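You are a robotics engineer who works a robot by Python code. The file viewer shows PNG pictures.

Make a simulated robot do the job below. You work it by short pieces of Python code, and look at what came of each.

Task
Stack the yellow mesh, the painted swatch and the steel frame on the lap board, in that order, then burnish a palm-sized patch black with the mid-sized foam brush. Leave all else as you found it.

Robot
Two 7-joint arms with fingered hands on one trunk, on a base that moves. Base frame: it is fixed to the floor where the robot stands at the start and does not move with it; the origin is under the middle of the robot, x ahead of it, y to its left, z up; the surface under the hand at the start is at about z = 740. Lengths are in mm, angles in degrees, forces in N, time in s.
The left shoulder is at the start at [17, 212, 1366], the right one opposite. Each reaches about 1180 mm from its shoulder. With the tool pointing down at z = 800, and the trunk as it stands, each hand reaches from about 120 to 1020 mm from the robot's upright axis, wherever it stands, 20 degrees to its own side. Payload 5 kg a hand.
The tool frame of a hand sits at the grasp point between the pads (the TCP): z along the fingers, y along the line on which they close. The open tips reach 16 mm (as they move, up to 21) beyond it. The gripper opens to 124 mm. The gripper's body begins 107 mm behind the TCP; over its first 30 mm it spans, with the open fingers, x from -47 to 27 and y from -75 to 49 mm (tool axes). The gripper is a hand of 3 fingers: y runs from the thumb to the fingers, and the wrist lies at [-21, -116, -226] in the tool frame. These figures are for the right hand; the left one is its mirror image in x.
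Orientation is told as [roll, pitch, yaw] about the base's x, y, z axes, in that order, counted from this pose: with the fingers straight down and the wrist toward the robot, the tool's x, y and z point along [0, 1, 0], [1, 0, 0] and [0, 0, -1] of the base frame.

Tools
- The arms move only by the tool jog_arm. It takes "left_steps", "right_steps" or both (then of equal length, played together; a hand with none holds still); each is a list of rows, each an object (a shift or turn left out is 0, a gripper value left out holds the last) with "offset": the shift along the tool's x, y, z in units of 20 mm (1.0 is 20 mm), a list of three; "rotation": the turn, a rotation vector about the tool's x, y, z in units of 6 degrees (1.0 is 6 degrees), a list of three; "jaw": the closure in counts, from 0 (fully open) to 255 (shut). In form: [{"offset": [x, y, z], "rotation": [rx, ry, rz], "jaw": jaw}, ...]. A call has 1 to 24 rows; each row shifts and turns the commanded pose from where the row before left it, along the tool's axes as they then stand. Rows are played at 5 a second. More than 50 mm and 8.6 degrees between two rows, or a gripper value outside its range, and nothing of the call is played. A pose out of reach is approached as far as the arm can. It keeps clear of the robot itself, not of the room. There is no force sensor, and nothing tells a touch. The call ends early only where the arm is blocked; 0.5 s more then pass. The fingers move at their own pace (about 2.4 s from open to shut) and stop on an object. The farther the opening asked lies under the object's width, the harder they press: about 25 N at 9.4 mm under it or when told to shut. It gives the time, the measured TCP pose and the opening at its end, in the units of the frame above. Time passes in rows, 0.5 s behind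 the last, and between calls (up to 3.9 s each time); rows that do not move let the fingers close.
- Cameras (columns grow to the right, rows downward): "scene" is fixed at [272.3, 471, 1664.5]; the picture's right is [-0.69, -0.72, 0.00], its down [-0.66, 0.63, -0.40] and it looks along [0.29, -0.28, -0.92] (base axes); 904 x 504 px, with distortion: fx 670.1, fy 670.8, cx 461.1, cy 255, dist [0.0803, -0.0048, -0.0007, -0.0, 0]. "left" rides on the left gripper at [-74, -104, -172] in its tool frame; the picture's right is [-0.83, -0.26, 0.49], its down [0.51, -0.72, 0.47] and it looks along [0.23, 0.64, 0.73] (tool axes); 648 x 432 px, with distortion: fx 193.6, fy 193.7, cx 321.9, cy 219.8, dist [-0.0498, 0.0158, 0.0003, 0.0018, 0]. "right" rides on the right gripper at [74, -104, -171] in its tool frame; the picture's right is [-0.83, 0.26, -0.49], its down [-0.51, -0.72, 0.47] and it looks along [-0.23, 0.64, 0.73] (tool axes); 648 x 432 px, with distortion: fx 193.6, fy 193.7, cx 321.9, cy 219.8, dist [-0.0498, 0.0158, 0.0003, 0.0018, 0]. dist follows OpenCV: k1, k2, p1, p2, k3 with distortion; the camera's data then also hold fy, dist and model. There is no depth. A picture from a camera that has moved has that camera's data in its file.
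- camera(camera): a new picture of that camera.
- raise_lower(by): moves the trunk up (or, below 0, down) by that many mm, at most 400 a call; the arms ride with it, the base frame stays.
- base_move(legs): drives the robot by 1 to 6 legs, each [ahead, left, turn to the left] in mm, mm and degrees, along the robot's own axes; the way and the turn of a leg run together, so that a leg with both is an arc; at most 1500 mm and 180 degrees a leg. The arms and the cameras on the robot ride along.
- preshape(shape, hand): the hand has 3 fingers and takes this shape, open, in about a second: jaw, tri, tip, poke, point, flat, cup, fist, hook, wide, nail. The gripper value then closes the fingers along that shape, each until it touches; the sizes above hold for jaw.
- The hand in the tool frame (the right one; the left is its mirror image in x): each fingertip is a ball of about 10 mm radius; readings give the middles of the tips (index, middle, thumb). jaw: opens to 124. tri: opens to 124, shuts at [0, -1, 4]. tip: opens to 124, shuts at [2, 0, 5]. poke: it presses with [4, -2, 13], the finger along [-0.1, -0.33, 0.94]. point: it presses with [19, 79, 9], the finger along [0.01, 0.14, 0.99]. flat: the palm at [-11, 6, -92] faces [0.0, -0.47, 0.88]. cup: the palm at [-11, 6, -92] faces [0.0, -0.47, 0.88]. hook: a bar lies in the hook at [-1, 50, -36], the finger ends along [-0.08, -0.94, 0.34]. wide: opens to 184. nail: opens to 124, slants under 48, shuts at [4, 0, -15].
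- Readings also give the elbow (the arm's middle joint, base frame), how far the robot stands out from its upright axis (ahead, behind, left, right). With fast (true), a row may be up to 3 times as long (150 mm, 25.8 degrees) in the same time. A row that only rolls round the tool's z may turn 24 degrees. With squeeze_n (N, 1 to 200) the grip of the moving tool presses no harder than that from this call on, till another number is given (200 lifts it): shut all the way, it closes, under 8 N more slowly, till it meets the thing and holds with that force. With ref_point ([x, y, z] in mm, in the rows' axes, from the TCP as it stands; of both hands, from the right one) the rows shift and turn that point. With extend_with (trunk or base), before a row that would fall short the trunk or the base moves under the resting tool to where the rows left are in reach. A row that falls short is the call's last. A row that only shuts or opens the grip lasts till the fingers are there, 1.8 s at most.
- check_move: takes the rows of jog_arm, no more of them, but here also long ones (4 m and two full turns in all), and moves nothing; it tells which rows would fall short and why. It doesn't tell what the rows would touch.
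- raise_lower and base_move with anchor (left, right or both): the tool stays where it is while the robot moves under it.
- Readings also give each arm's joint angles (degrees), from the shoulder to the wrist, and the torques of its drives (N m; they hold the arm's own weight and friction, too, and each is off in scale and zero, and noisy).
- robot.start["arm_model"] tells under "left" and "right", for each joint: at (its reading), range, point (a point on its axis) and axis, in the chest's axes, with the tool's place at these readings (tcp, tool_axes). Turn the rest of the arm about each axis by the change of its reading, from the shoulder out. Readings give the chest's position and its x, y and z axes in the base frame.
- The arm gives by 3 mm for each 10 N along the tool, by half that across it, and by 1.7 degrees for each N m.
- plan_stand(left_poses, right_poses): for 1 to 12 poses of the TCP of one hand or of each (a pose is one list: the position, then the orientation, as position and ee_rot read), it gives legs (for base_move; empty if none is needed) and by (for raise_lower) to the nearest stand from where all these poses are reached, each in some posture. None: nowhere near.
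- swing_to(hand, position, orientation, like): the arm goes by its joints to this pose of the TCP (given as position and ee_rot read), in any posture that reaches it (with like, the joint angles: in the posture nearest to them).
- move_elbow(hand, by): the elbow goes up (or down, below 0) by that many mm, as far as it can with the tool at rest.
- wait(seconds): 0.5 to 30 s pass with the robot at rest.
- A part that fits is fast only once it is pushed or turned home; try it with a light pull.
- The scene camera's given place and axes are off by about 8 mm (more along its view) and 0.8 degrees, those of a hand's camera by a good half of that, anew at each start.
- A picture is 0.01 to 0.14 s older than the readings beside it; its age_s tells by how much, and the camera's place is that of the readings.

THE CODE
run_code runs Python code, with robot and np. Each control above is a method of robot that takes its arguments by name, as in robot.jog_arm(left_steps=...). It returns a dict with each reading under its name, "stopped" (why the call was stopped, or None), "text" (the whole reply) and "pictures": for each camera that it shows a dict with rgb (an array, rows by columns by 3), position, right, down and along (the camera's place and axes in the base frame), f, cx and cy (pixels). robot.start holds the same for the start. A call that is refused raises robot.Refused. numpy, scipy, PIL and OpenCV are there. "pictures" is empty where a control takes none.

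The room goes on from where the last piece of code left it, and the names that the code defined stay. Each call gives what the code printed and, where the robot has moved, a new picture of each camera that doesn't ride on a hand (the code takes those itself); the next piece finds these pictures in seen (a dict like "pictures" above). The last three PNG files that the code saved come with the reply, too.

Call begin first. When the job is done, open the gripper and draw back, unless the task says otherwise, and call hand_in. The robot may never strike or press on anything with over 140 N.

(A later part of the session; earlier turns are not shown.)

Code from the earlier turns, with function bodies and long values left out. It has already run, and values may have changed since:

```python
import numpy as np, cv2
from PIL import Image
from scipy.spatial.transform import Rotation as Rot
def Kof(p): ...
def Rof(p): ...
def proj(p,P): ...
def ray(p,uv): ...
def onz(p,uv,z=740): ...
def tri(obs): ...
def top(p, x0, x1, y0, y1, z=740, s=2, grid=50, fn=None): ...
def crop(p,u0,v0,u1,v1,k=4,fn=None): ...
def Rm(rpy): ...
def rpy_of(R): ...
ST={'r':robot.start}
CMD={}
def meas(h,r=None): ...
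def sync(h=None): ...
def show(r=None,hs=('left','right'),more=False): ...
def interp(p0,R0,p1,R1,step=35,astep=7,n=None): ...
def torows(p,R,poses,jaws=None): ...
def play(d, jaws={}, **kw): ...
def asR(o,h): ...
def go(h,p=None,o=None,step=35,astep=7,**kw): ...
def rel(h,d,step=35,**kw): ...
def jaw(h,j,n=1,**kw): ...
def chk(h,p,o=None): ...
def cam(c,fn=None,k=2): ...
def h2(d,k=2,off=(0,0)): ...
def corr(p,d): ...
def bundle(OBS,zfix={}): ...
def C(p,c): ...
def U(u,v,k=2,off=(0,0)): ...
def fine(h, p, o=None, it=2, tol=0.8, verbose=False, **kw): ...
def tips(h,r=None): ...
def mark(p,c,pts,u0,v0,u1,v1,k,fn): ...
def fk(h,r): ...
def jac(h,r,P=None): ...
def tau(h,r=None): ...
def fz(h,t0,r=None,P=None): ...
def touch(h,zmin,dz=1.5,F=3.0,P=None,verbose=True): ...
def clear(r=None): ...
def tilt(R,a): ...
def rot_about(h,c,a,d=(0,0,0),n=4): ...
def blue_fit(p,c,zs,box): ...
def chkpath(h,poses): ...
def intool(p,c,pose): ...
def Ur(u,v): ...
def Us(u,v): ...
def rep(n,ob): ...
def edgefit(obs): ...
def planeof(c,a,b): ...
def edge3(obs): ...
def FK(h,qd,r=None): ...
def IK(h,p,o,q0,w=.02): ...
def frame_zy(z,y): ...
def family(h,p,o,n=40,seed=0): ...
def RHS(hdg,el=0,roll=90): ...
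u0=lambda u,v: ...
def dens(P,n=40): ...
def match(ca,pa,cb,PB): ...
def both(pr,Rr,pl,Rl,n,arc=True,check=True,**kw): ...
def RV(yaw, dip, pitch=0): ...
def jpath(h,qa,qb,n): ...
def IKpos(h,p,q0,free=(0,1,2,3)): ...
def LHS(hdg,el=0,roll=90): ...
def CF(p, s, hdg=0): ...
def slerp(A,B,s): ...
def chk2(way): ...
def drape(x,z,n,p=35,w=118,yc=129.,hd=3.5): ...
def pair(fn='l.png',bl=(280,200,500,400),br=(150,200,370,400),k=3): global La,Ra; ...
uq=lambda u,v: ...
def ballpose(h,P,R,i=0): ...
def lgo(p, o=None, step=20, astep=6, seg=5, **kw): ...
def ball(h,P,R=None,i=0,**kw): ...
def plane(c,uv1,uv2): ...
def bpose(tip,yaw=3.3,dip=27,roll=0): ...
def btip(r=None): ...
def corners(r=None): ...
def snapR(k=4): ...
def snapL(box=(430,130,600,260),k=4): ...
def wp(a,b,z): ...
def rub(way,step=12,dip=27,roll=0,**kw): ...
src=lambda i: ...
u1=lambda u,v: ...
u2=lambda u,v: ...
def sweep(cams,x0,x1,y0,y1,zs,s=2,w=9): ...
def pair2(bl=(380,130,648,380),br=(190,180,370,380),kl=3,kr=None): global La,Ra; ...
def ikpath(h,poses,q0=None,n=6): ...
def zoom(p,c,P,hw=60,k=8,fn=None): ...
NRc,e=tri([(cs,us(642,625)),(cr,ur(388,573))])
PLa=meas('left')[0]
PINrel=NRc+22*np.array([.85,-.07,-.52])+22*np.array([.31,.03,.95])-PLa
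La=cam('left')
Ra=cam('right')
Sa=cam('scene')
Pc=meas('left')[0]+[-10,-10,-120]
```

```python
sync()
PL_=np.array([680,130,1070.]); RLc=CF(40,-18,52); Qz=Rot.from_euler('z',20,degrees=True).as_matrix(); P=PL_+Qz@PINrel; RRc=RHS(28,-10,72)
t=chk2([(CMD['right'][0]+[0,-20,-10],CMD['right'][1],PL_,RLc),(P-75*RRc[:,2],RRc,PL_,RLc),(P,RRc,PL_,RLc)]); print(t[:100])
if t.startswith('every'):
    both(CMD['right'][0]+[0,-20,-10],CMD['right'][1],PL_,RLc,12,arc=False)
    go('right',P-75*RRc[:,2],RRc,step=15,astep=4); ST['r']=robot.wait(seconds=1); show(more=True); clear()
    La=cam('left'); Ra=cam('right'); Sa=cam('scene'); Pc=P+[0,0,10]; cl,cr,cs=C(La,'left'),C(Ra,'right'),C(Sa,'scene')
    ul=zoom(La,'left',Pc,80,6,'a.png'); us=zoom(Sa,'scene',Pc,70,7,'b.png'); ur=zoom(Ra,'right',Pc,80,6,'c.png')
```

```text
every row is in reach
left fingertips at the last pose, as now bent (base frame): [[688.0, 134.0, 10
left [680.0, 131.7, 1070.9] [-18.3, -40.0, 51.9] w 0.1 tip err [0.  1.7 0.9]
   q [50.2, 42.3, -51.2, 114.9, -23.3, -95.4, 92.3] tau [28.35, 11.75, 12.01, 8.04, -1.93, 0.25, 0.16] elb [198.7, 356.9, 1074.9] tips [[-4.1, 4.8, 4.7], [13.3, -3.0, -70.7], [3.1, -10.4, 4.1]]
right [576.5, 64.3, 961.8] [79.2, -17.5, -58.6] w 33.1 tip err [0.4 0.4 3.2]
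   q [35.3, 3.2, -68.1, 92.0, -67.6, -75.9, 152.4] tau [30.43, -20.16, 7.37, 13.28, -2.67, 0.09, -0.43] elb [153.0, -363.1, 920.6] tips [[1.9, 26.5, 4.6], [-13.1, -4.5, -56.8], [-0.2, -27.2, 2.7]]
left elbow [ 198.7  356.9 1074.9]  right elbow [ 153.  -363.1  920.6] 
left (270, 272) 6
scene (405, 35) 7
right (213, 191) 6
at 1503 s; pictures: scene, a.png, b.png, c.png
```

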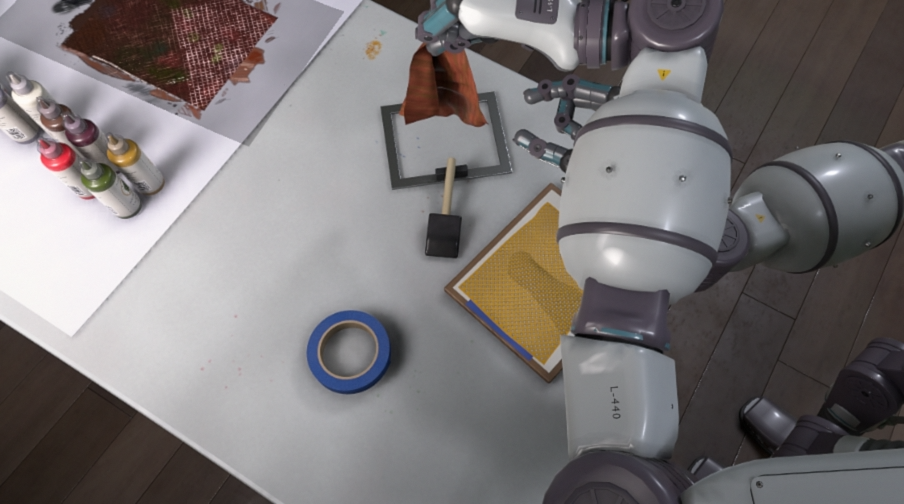

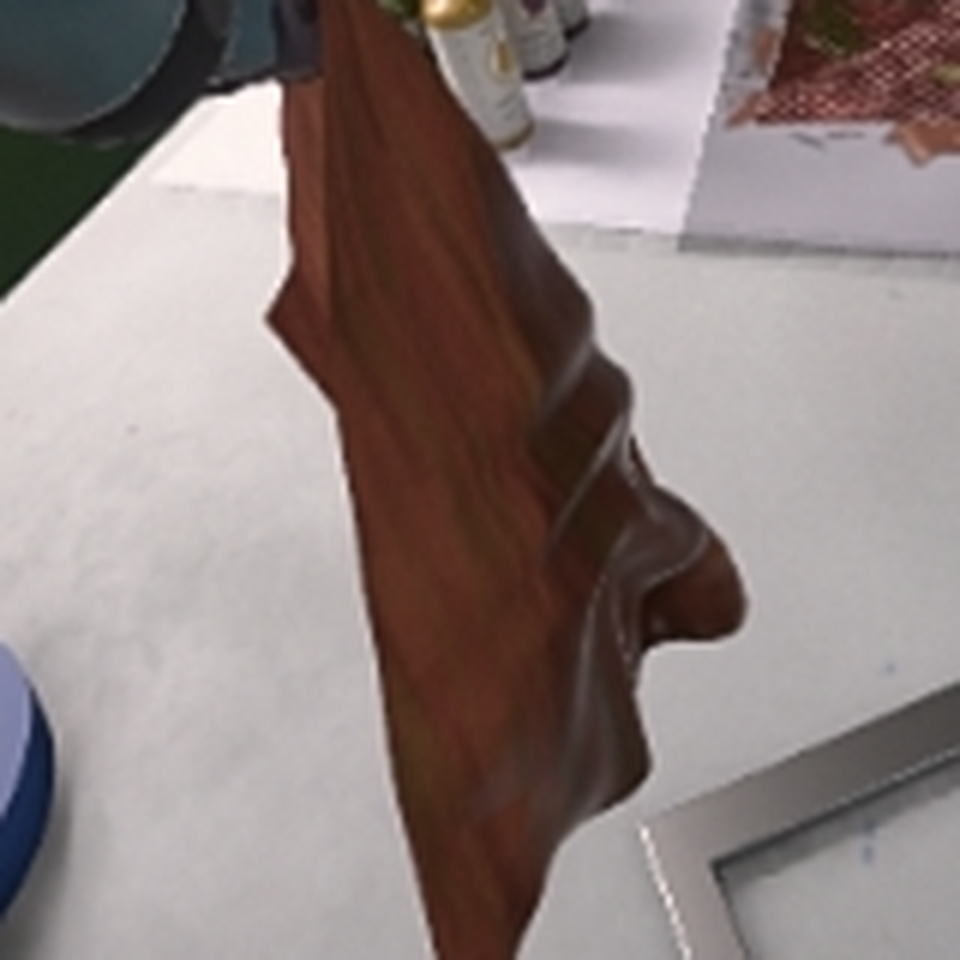

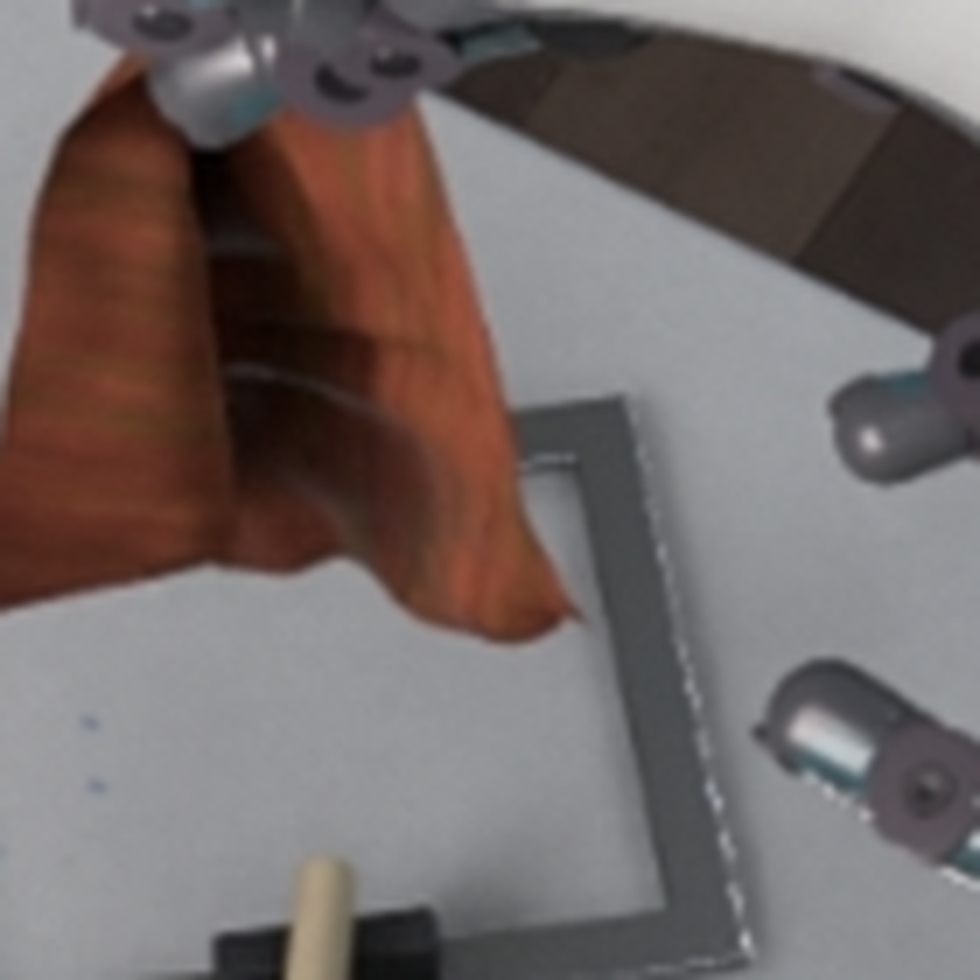

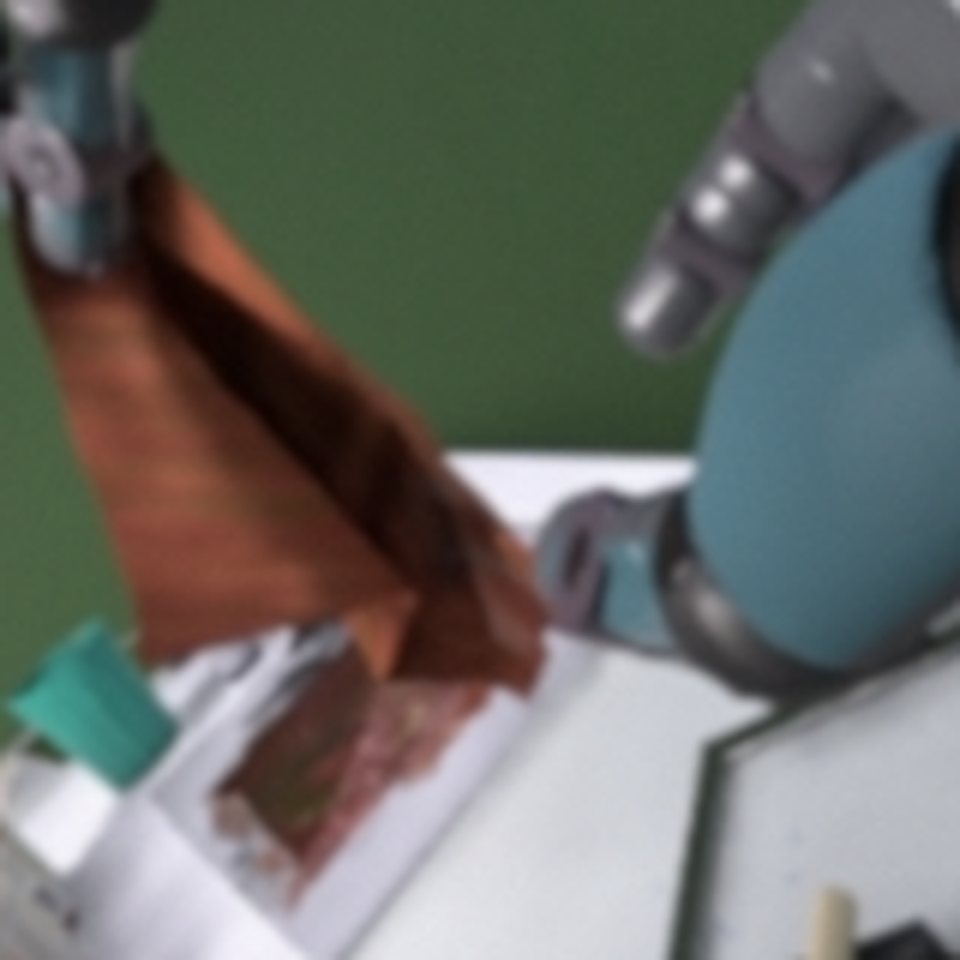

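```python
NR2c,e=tri([(cs,us(583,620)),(cr,ur(530,697))]); print(NR2c.round(1),e,(meas('left')[0]+Qz@(NRc-PLa)).round(1))
PINr=NR2c+Qz@(24*np.array([.85,-.07,-.52])+21*np.array([.31,.03,.95])); Pt=PINr-5*RRc[:,2]; print(PINr.round(1),Pt.round(1))
t=chkpath('right',[(Pt,RRc)]); print(t[:60])
if t.startswith('every') and np.linalg.norm(NR2c-[617,92,937])<12:
    sync('right'); go('right',Pt-45*RRc[:,2],RRc,step=10); go('right',Pt,RRc,step=8); show(hs=('right',)); print(tips('right').round(1))
    La=cam('left'); Ra=cam('right'); Sa=cam('scene'); Pc=PINr
    ul=zoom(La,'left',Pc,60,8,'a.png'); us=zoom(Sa,'scene',Pc,55,8,'b.png'); ur=zoom(Ra,'right',Pc,60,8,'c.png')
```

```text
[614.5 107.9 931.6] [array([-3.7, 10.5]), array([  1.9, -11.6])] [617.   92.4 937. ]
[640.2 116.1 939.1] [635.8 113.8 940. ]
every row is in reach
right fingertips at the last pose, as
at 1503 s; pictures: scene
```

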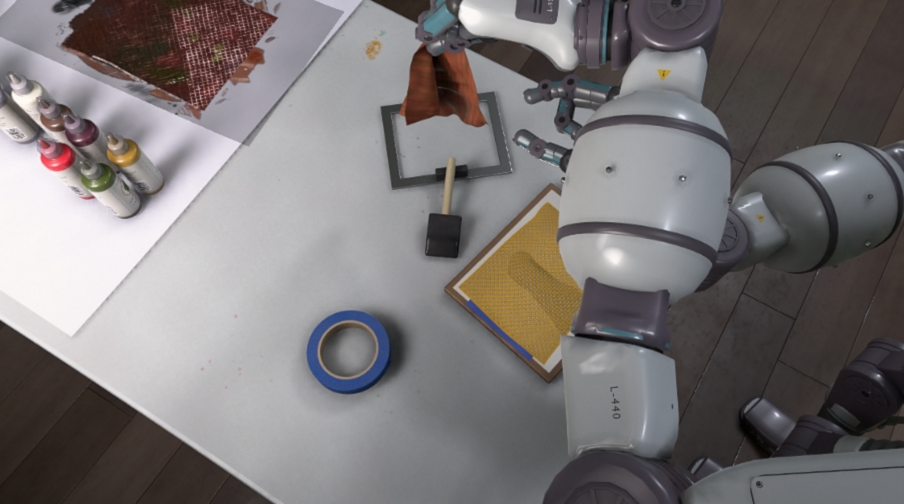

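```python
pts=np.vstack([onz(cs,us(583,620),z) for z in (910,920,930,940,950,960)]); print(pts.round(1))
mark(Ra,'right',pts,260,250,340,330,11,'c.png'); print(((proj(cr,pts)-[260,250]+.5)*11).round())
mark(La,'left',pts,300,352,400,432,10,'a.png'); print(proj(cl,pts).round())
```

```text
[[632.6  82.1 910. ]
 [628.   87.3 920. ]
 [623.3  92.5 930. ]
 [618.6  97.6 940. ]
 [613.9 102.8 950. ]
 [609.3 107.9 960. ]]
[[704. 432.]
 [637. 415.]
 [566. 397.]
 [491. 378.]
 [411. 358.]
 [327. 336.]]
[[374. 460.]
 [363. 453.]
 [352. 446.]
 [341. 438.]
 [329. 431.]
 [318. 424.]]
at 1503 s; pictures: c.png, a.png
```

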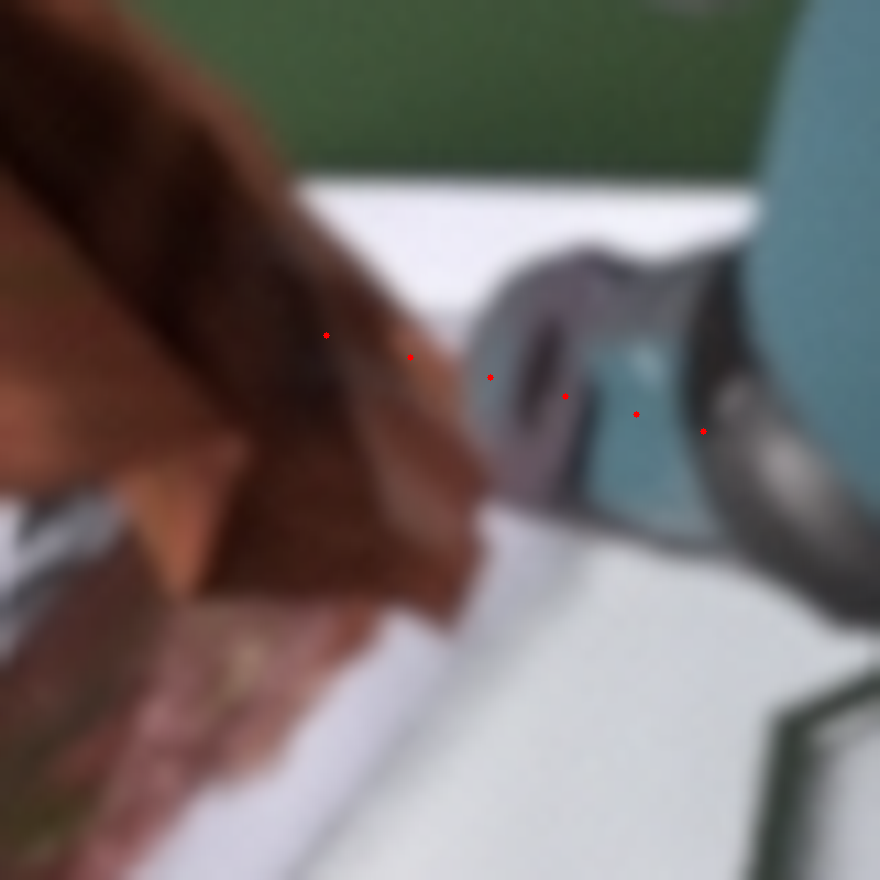

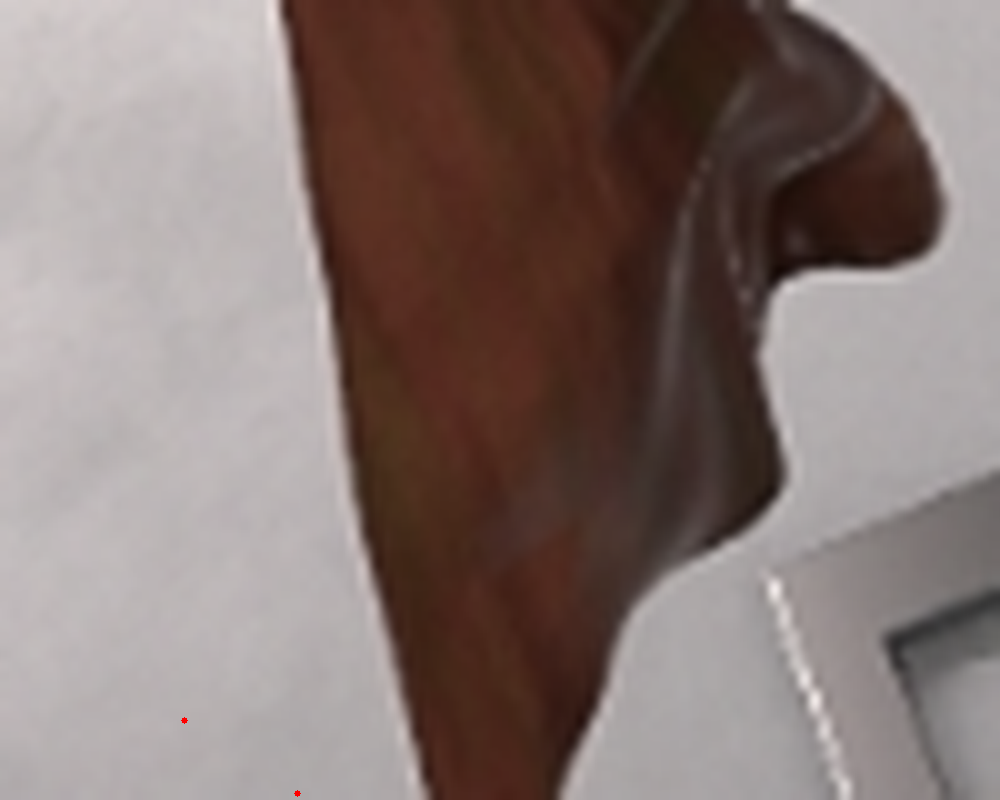

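```python
NR2c=np.array([621,94,935.])
PINr=NR2c+Qz@(25*np.array([.85,-.07,-.52])+22*np.array([.31,.03,.95])); Pt=PINr-5*RRc[:,2]; print(PINr.round(1),Pt.round(1))
t=chkpath('right',[(Pt,RRc)]); print(t[:60])
if t.startswith('every'):
    sync('right'); go('right',Pt-45*RRc[:,2],RRc,step=10); go('right',Pt,RRc,step=8); show(hs=('right',)); print(tips('right').round(1))
    La=cam('left'); Ra=cam('right'); Sa=cam('scene'); Pc=PINr
    ul=zoom(La,'left',Pc,60,8,'a.png'); us=zoom(Sa,'scene',Pc,55,8,'b.png'); ur=zoom(Ra,'right',Pc,60,8,'c.png')
```

```text
[647.7 102.6 942.9] [643.4 100.3 943.8]
every row is in reach
right fingertips at the last pose, as 
right [643.0, 101.6, 941.2] [79.9, -17.8, -58.8] w 33.1 tip err [-0.4  1.3 -2.6]
[[660.1  82.8 950.3]
 [591.4  74.3 937. ]
 [631.9 124.9 932.2]]
left (296, 312) 8
scene (414, 55) 8
right (258, 198) 8
at 1506 s; pictures: scene, a.png, b.png, c.png
```

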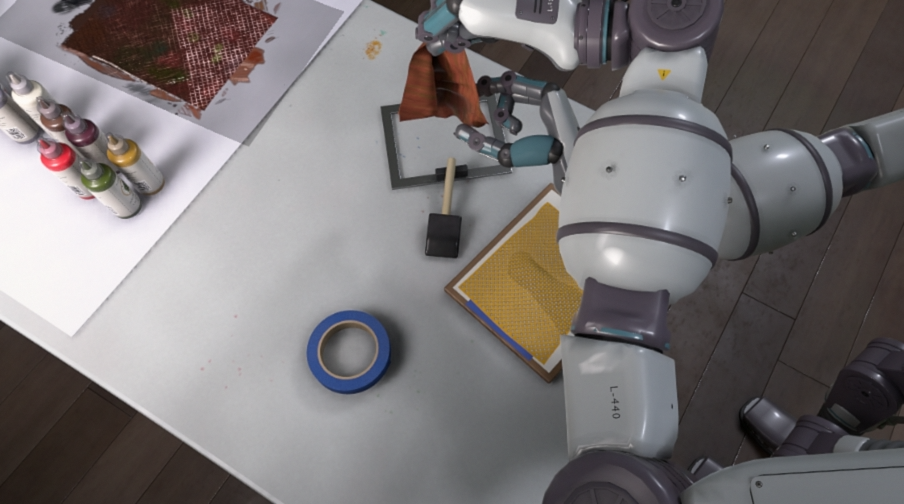

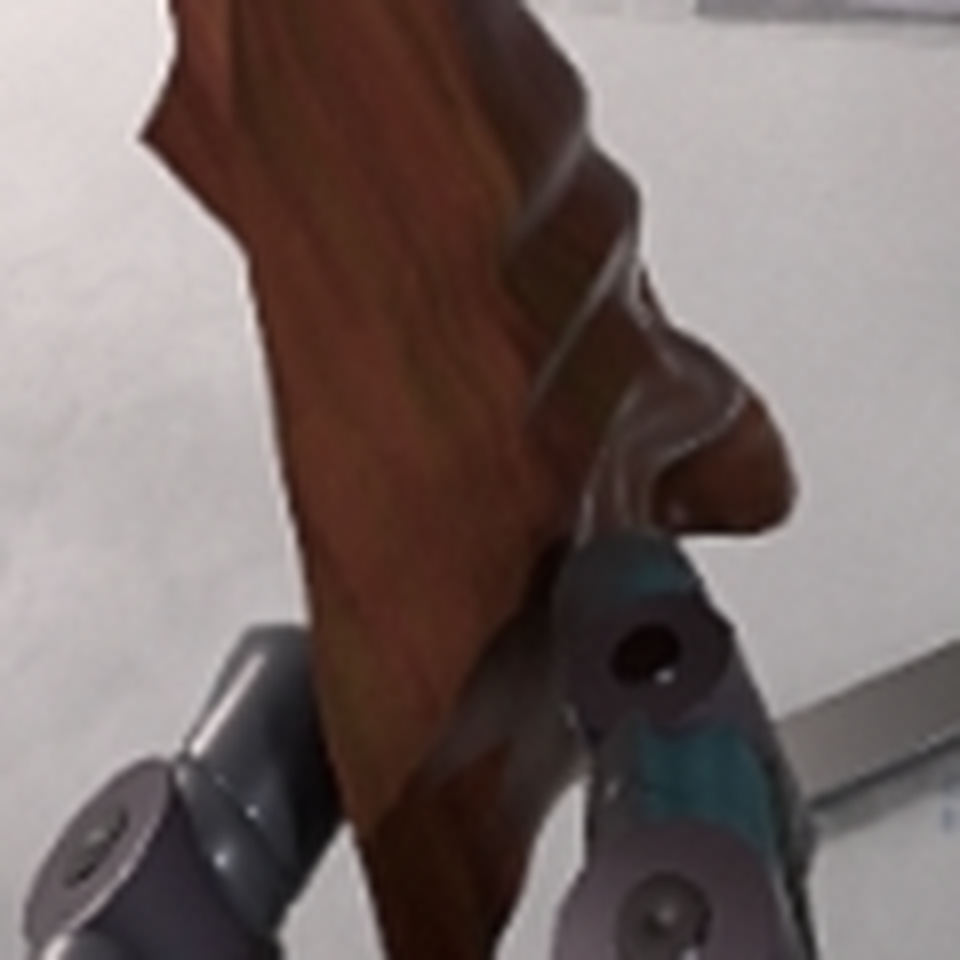

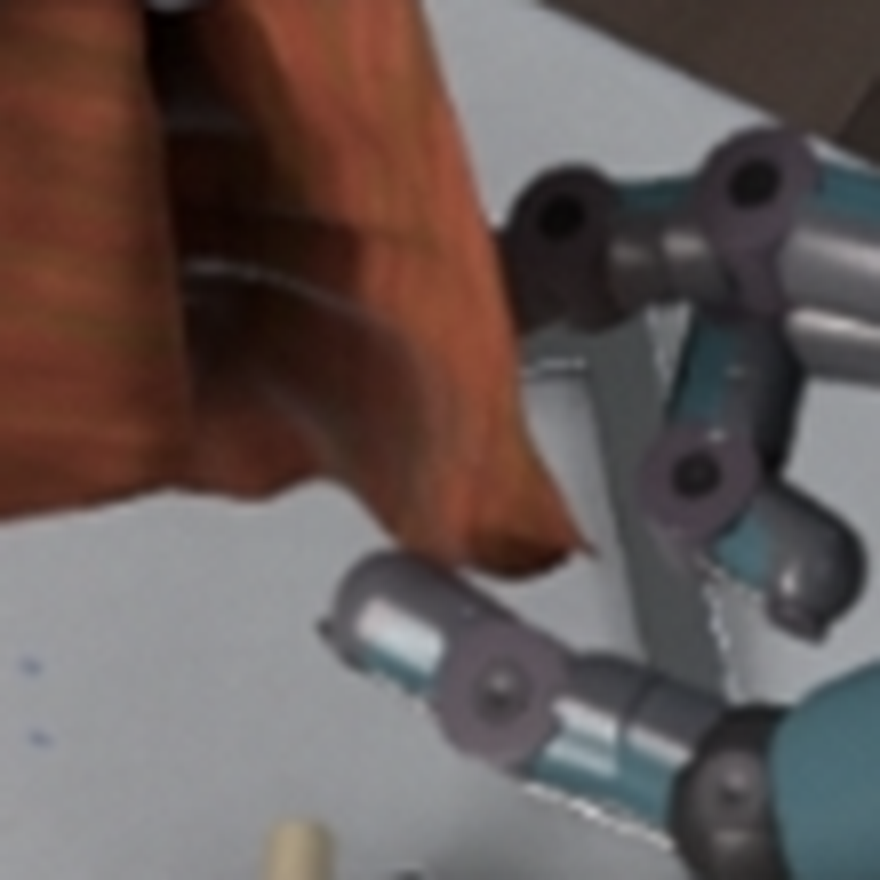

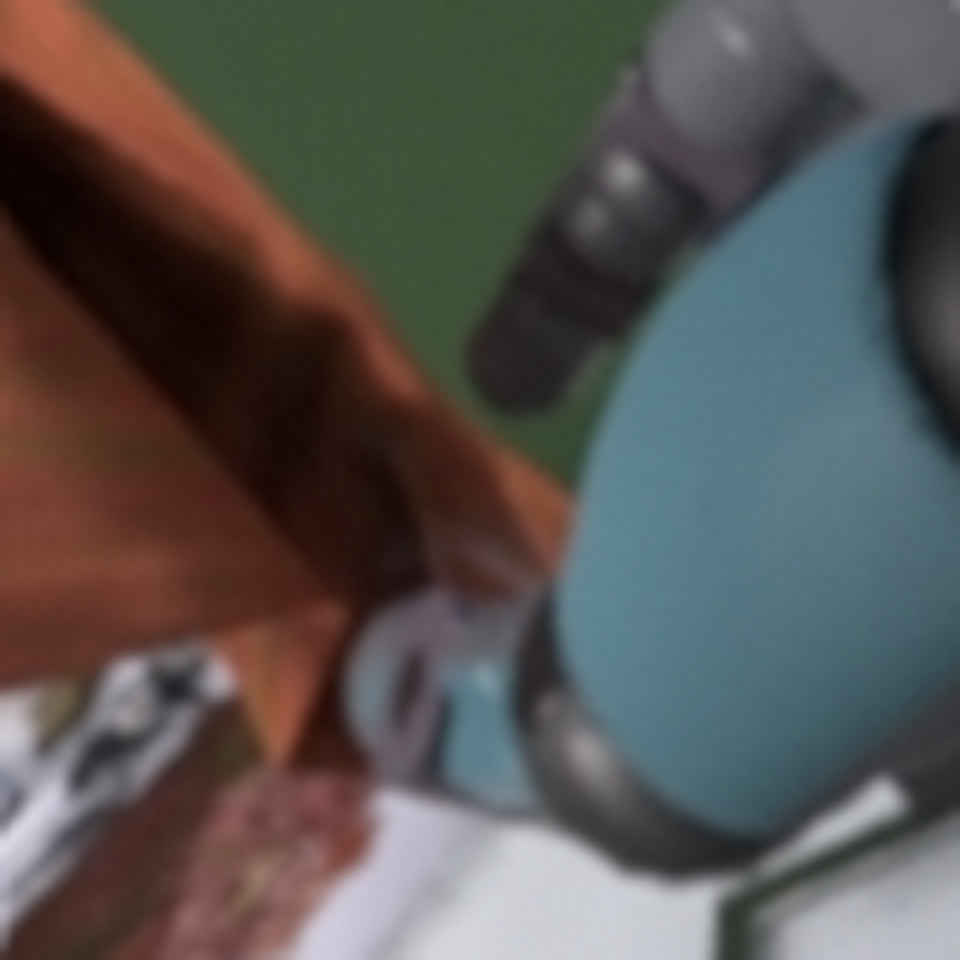

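```python
r=jaw('right',255,4,squeeze_n=7); print(r['right_width'],r['right_fingertips'],r['left_fingertips'])
def pinchpt(h): t=tips(h); return (t[0]+t[2])/2
print(pinchpt('left').round(1),pinchpt('right').round(1),np.linalg.norm(pinchpt('left')-pinchpt('right')),np.linalg.norm(meas('left')[0]-meas('right')[0]))
La=cam('left'); Ra=cam('right'); Sa=cam('scene')
ul=zoom(La,'left',Pc,60,8,'a.png'); us=zoom(Sa,'scene',Pc,55,8,'b.png')
sync()
RRt=CF(35,18); RLt=CF(35,-18)
mid=(np.array([660,75,975.]),slerp(CMD['right'][1],RRt,.5),np.array([670,165,1070.]),slerp(CMD['left'][1],RLt,.5))
print(chk2([mid,((670,62,1000),RRt,(662,194,1000),RLt)])[:300])
```

```text
0.0 [[2.9, 8.2, 6.2], [-13.1, -4.5, -56.8], [0.2, -11.6, 5.8]] [[-4.1, 4.8, 4.7], [13.3, -3.0, -70.7], [3.1, -10.4, 4.1]]
[ 681.5  130.7 1066.1] [647.7 106.1 941.4] 131.54675368394484 137.87135307960096
left (295, 312) 8
scene (414, 55) 8
every row is in reach
left fingertips at the last pose, as now bent (base frame): [[668.0, 189.0, 1000.0], [622.0, 228.0, 1049.0], [656.0, 196.0, 989.0]]
right fingertips at the last pose, as now bent (base frame): [[675.0, 68.0, 1000.0], [632.0, 29.0, 1046.0], [663.0, 63.0, 990.0]]
at 1509 s; pictures: scene, a.png, b.png
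```

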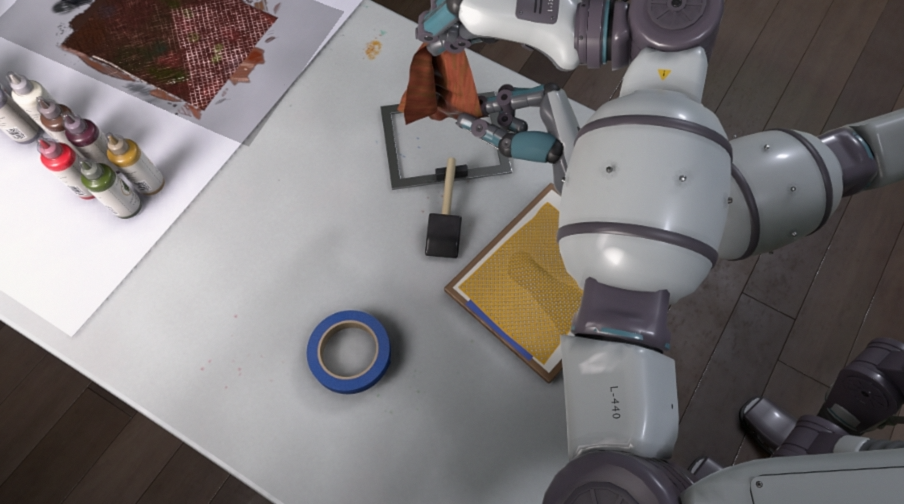

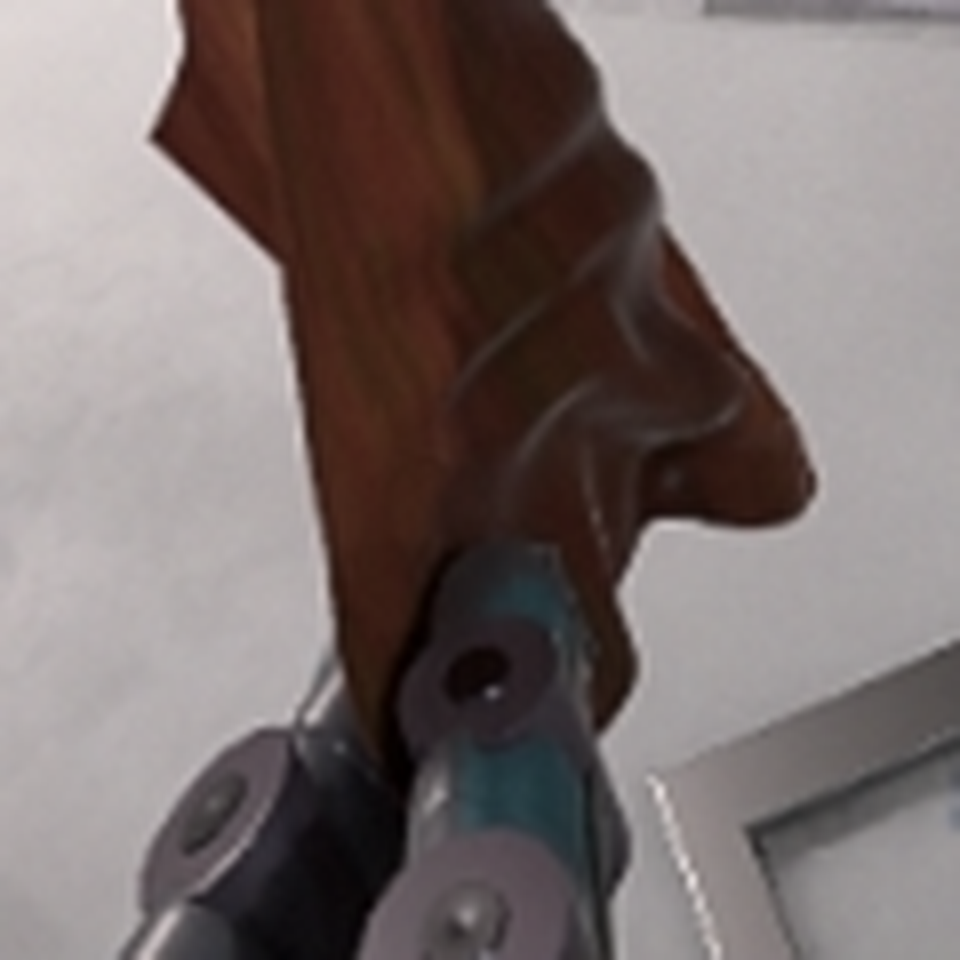

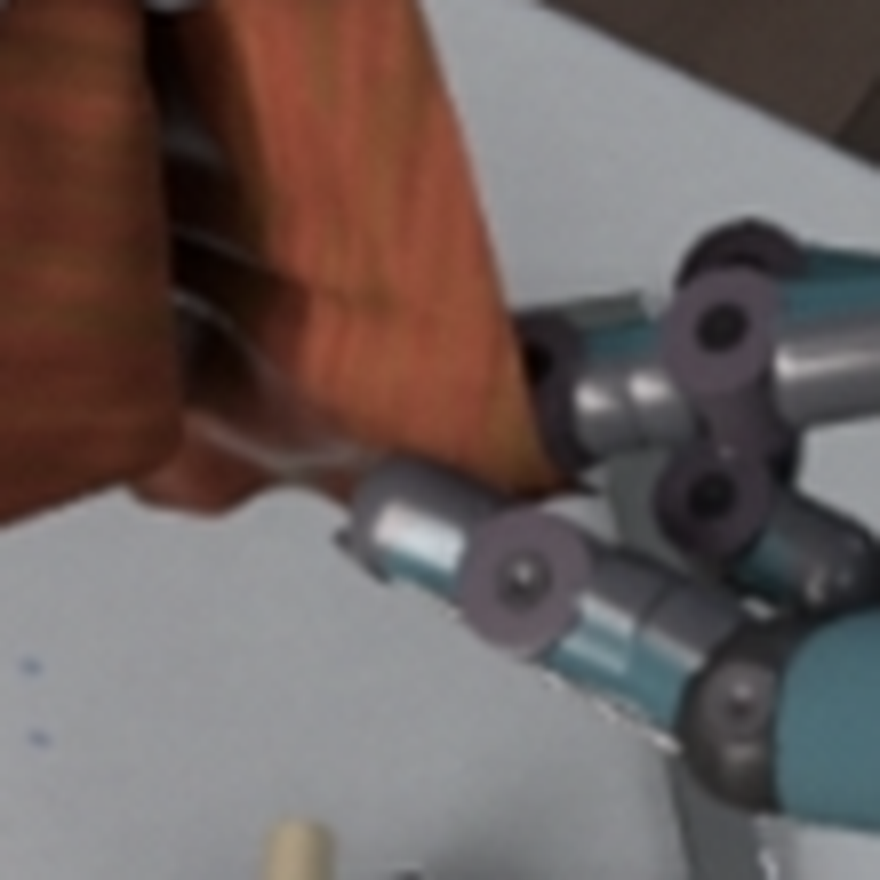

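```python
r=both(mid[0],mid[1],mid[2],mid[3],14); clear(); print(np.linalg.norm(pinchpt('left')-pinchpt('right')))
if r is not None and not r['stopped']:
    r=both((670,62,1000),RRt,(662,193,1000),RLt,14); clear(); ST['r']=robot.wait(seconds=1.5); show(more=True); print(np.linalg.norm(pinchpt('left')-pinchpt('right')))
    La=cam('left'); Ra=cam('right'); Sa=cam('scene'); Pc=np.array([680,128,940.]); cl,cr,cs=C(La,'left'),C(Ra,'right'),C(Sa,'scene')
    ul=zoom(La,'left',Pc,100,5,'a.png'); us=zoom(Sa,'scene',Pc,100,5,'b.png'); ur=zoom(Ra,'right',Pc,100,5,'c.png')
```

```text
left elbow [ 117.5  457.8 1155.1]  **NEAR SHELF** right elbow [ 257.9 -406.9  990.2] 
122.63115560031726
left elbow [  69.5  497.5 1204.5]  **NEAR SHELF** right elbow [ 326.1 -450.2 1073.3] 
left [659.9, 192.7, 999.2] [-18.1, -34.9, 0.1] w 0.1 tip err [-2.1 -0.3 -0.8]
   q [42.4, 69.9, -50.5, 108.1, -6.4, -19.1, 93.6] tau [20.94, 24.12, 15.2, 5.05, -0.55, 0.32, 0.08] elb [72.4, 496.4, 1205.4] tips [[-4.1, 4.8, 4.7], [13.3, -3.0, -70.7], [3.1, -10.4, 4.1]]
right [669.7, 61.7, 999.1] [18.2, -34.6, -0.4] w 0.0 tip err [-0.3 -0.3 -0.9]
   q [63.5, 13.9, -76.0, 98.1, -15.2, -65.9, 89.4] tau [44.66, -10.32, 13.14, 9.67, -2.29, 0.14, -0.31] elb [326.1, -450.2, 1073.3] tips [[4.9, 3.0, 4.5], [-13.4, -1.7, -71.2], [-0.9, -11.5, 5.8]]
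125.95042561720314
left (280, 180) 5
scene (337, 7) 5
right (156, 178) 5
at 1517 s; pictures: scene, a.png, b.png, c.png
```

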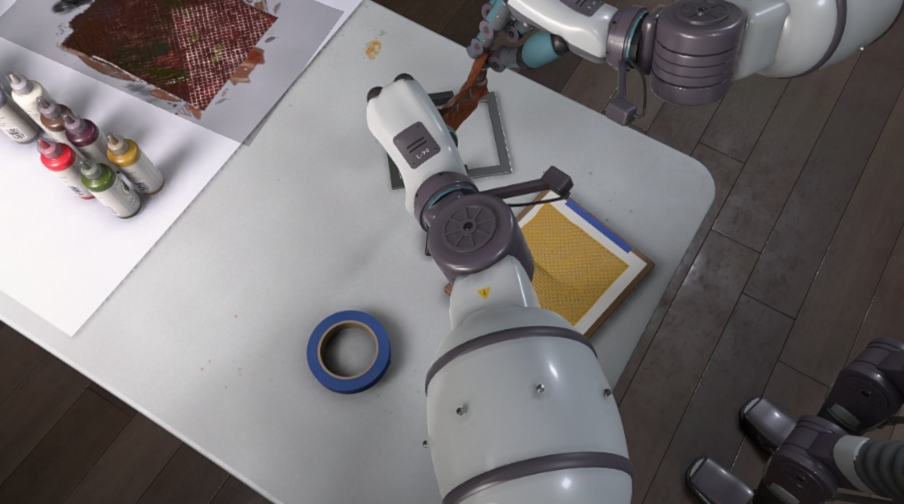

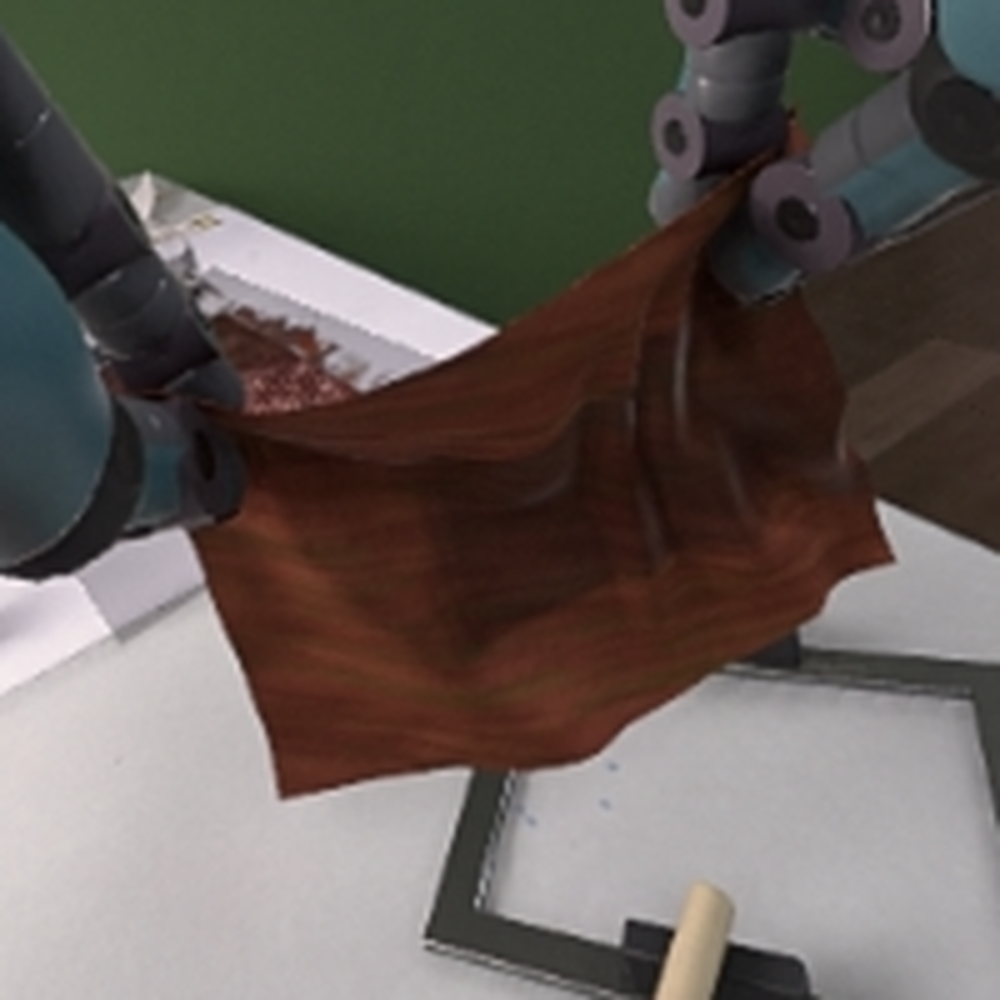

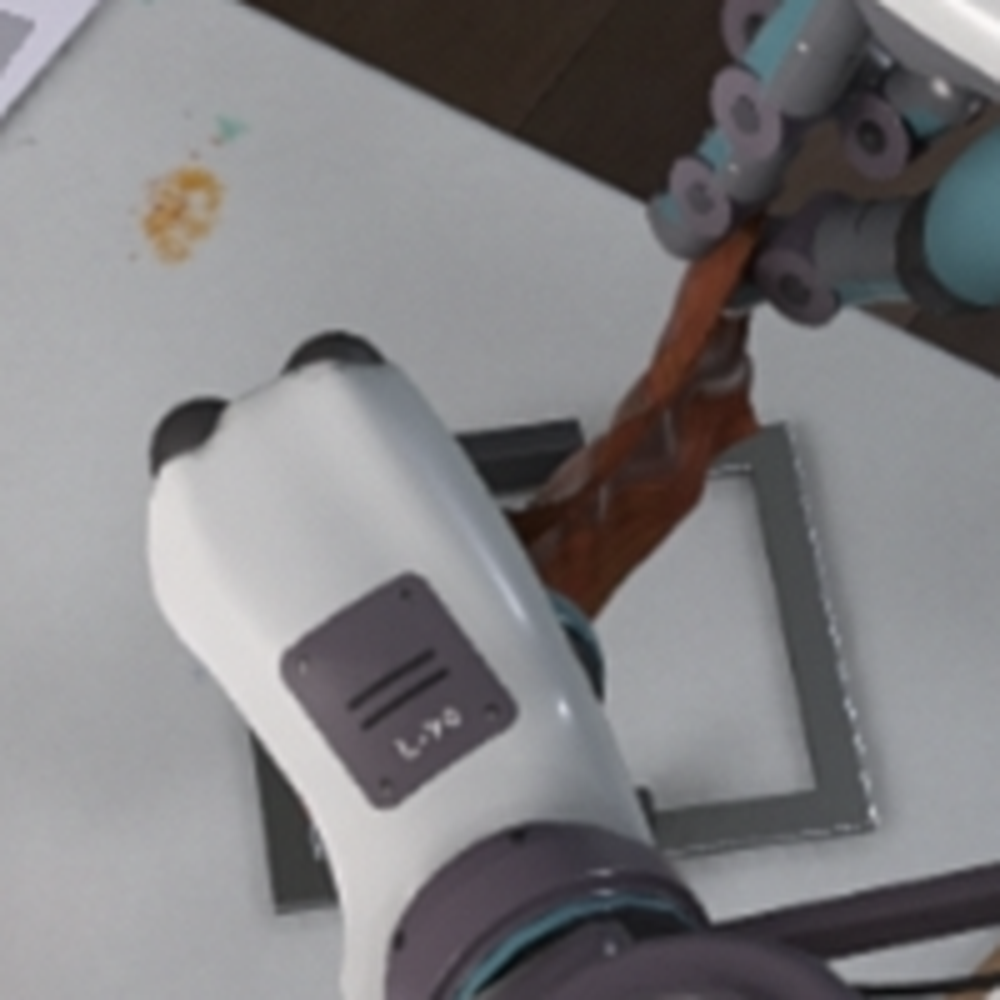

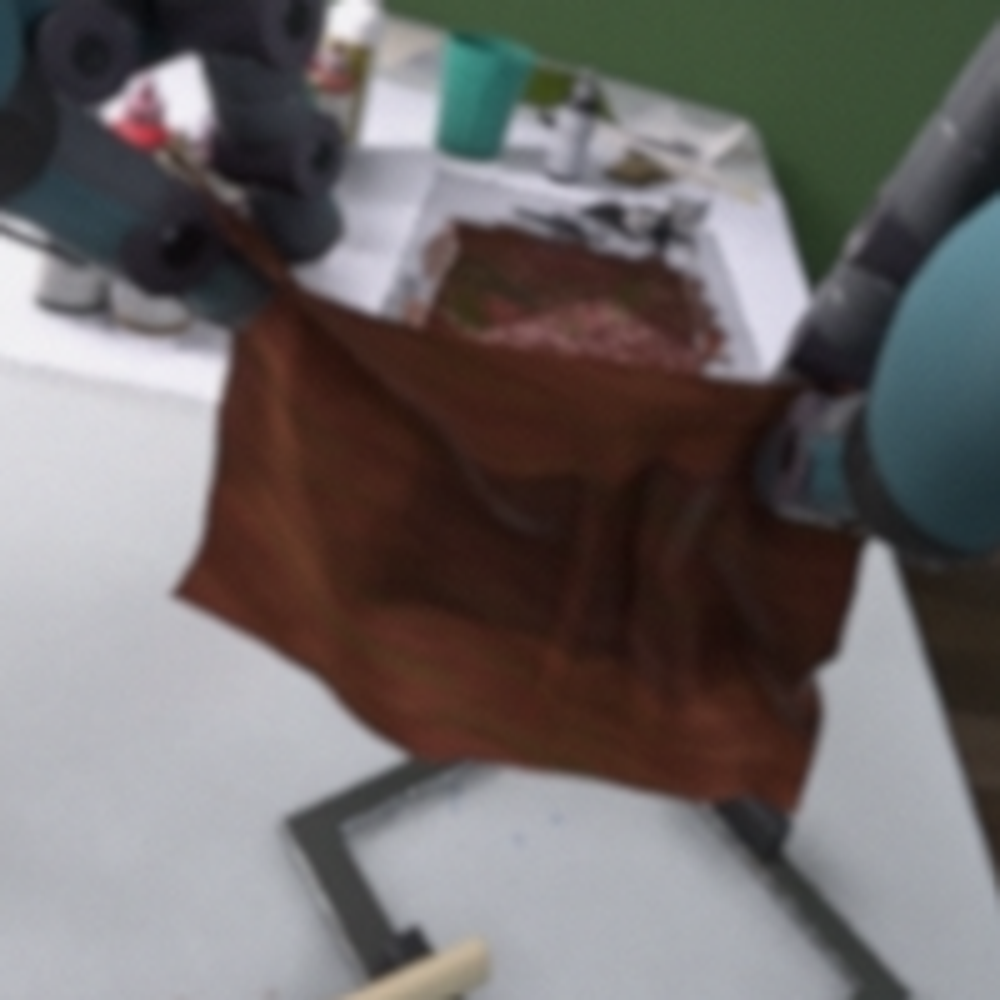

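```python
ST['r']=robot.move_elbow(hand='left',by=-250); clear(); show(more=True)
for n,a,b in (('FL',(280,798),(175,595)),('FR',(894,560),(795,812)),('mid',(590,760),(405,750))):
    Xk,e=tri([(cl,ul(*a)),(cr,ur(*b))]); print(n,Xk.round(1),e)
print(pinchpt('left').round(1),pinchpt('right').round(1))
```

```text
left elbow [ 29.5 307.3 953.9]  right elbow [ 329.2 -451.5 1074.1] 
left [660.8, 193.5, 999.0] [-18.0, -34.9, 0.0] w 0.1 tip err [-1.2  0.5 -1. ]
   q [17.8, 31.3, 5.0, 108.2, 46.8, -40.5, 2.7] tau [18.65, 19.43, 7.61, 11.82, 0.25, 1.63, 0.15] elb [29.5, 307.3, 953.9] tips [[-4.1, 4.8, 4.7], [13.3, -3.0, -70.7], [3.1, -10.4, 4.1]]
right [670.1, 61.4, 1001.4] [18.2, -34.7, -0.4] w 0.0 tip err [ 0.1 -0.6  1.4]
   q [64.2, 14.0, -76.5, 98.3, -15.0, -66.2, 89.8] tau [44.4, -9.73, 12.94, 8.34, -2.06, 0.34, -0.21] elb [329.2, -451.5, 1074.1] tips [[4.9, 3.0, 4.5], [-13.4, -1.7, -71.2], [-0.9, -11.5, 5.8]]
FL [678.4 208.3 877.6] [array([0.3, 0.7]), array([ 0.4, -0.7])]
FR [682.4  28.9 877.4] [array([0.4, 0.5]), array([ 0.1, -0.6])]
mid [658.9 130.2 877.3] [array([0.1, 0.2]), array([ 0.1, -0.2])]
[660.8 191.7 994.1] [669.1  64.9 995.5]
at 1520 s; pictures: scene
```

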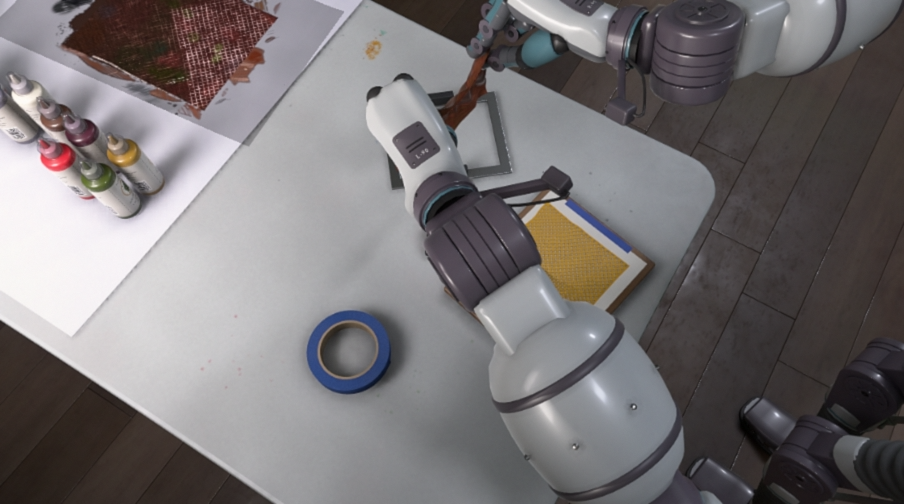

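```python
sync()
W_=135
drape(650,925,8,p=38,w=W_,yc=146); clear(); drape(600,897,6,p=40,w=W_,yc=145); ST['r']=robot.wait(seconds=1.5); clear(); print(np.linalg.norm(pinchpt('left')-pinchpt('right')))
def pair3(fn,P,hw=100,k=3):
    global La,Ra,cl,cr,ul,ur
    La=cam('left'); Ra=cam('right'); cl,cr=C(La,'left'),C(Ra,'right'); out=[];us_=[]
    for p,c in ((La,cl),(Ra,cr)):
        u=proj(c,P)[0].astype(int); o=(int(max(0,min(u[0]-hw,648-2*hw))),int(max(0,min(u[1]-hw,432-2*hw)))); out.append(np.array(crop(p,o[0],o[1],o[0]+2*hw,o[1]+2*hw,k))); us_.append(o)
    ul=lambda a,b,o=us_[0]:U(a,b,k,o); ur=lambda a,b,o=us_[1]:U(a-2*hw*k,b,k,o)
    Image.fromarray(np.hstack(out)).save(fn)
pair3('a.png',[600,140,810],110)
drape(575,883,5,p=40,w=W_,yc=144); drape(553,877,6,p=40,w=W_,yc=142.5); drape(528,872,6,p=40,w=W_,yc=141); clear()
pair3('b.png',[540,140,800],110)
```

```text
left elbow [-13.4 320.7 960.4]  right elbow [ 302.6 -434.2 1035. ] 
left elbow [-71.5 328.3 961. ]  right elbow [ 278.4 -439.5 1010.2] 
127.96453214711822
left elbow [-138.   341.3  982.8]  right elbow [ 239.7 -454.3  982.1]
at 1532 s; pictures: scene, a.png, b.png
```

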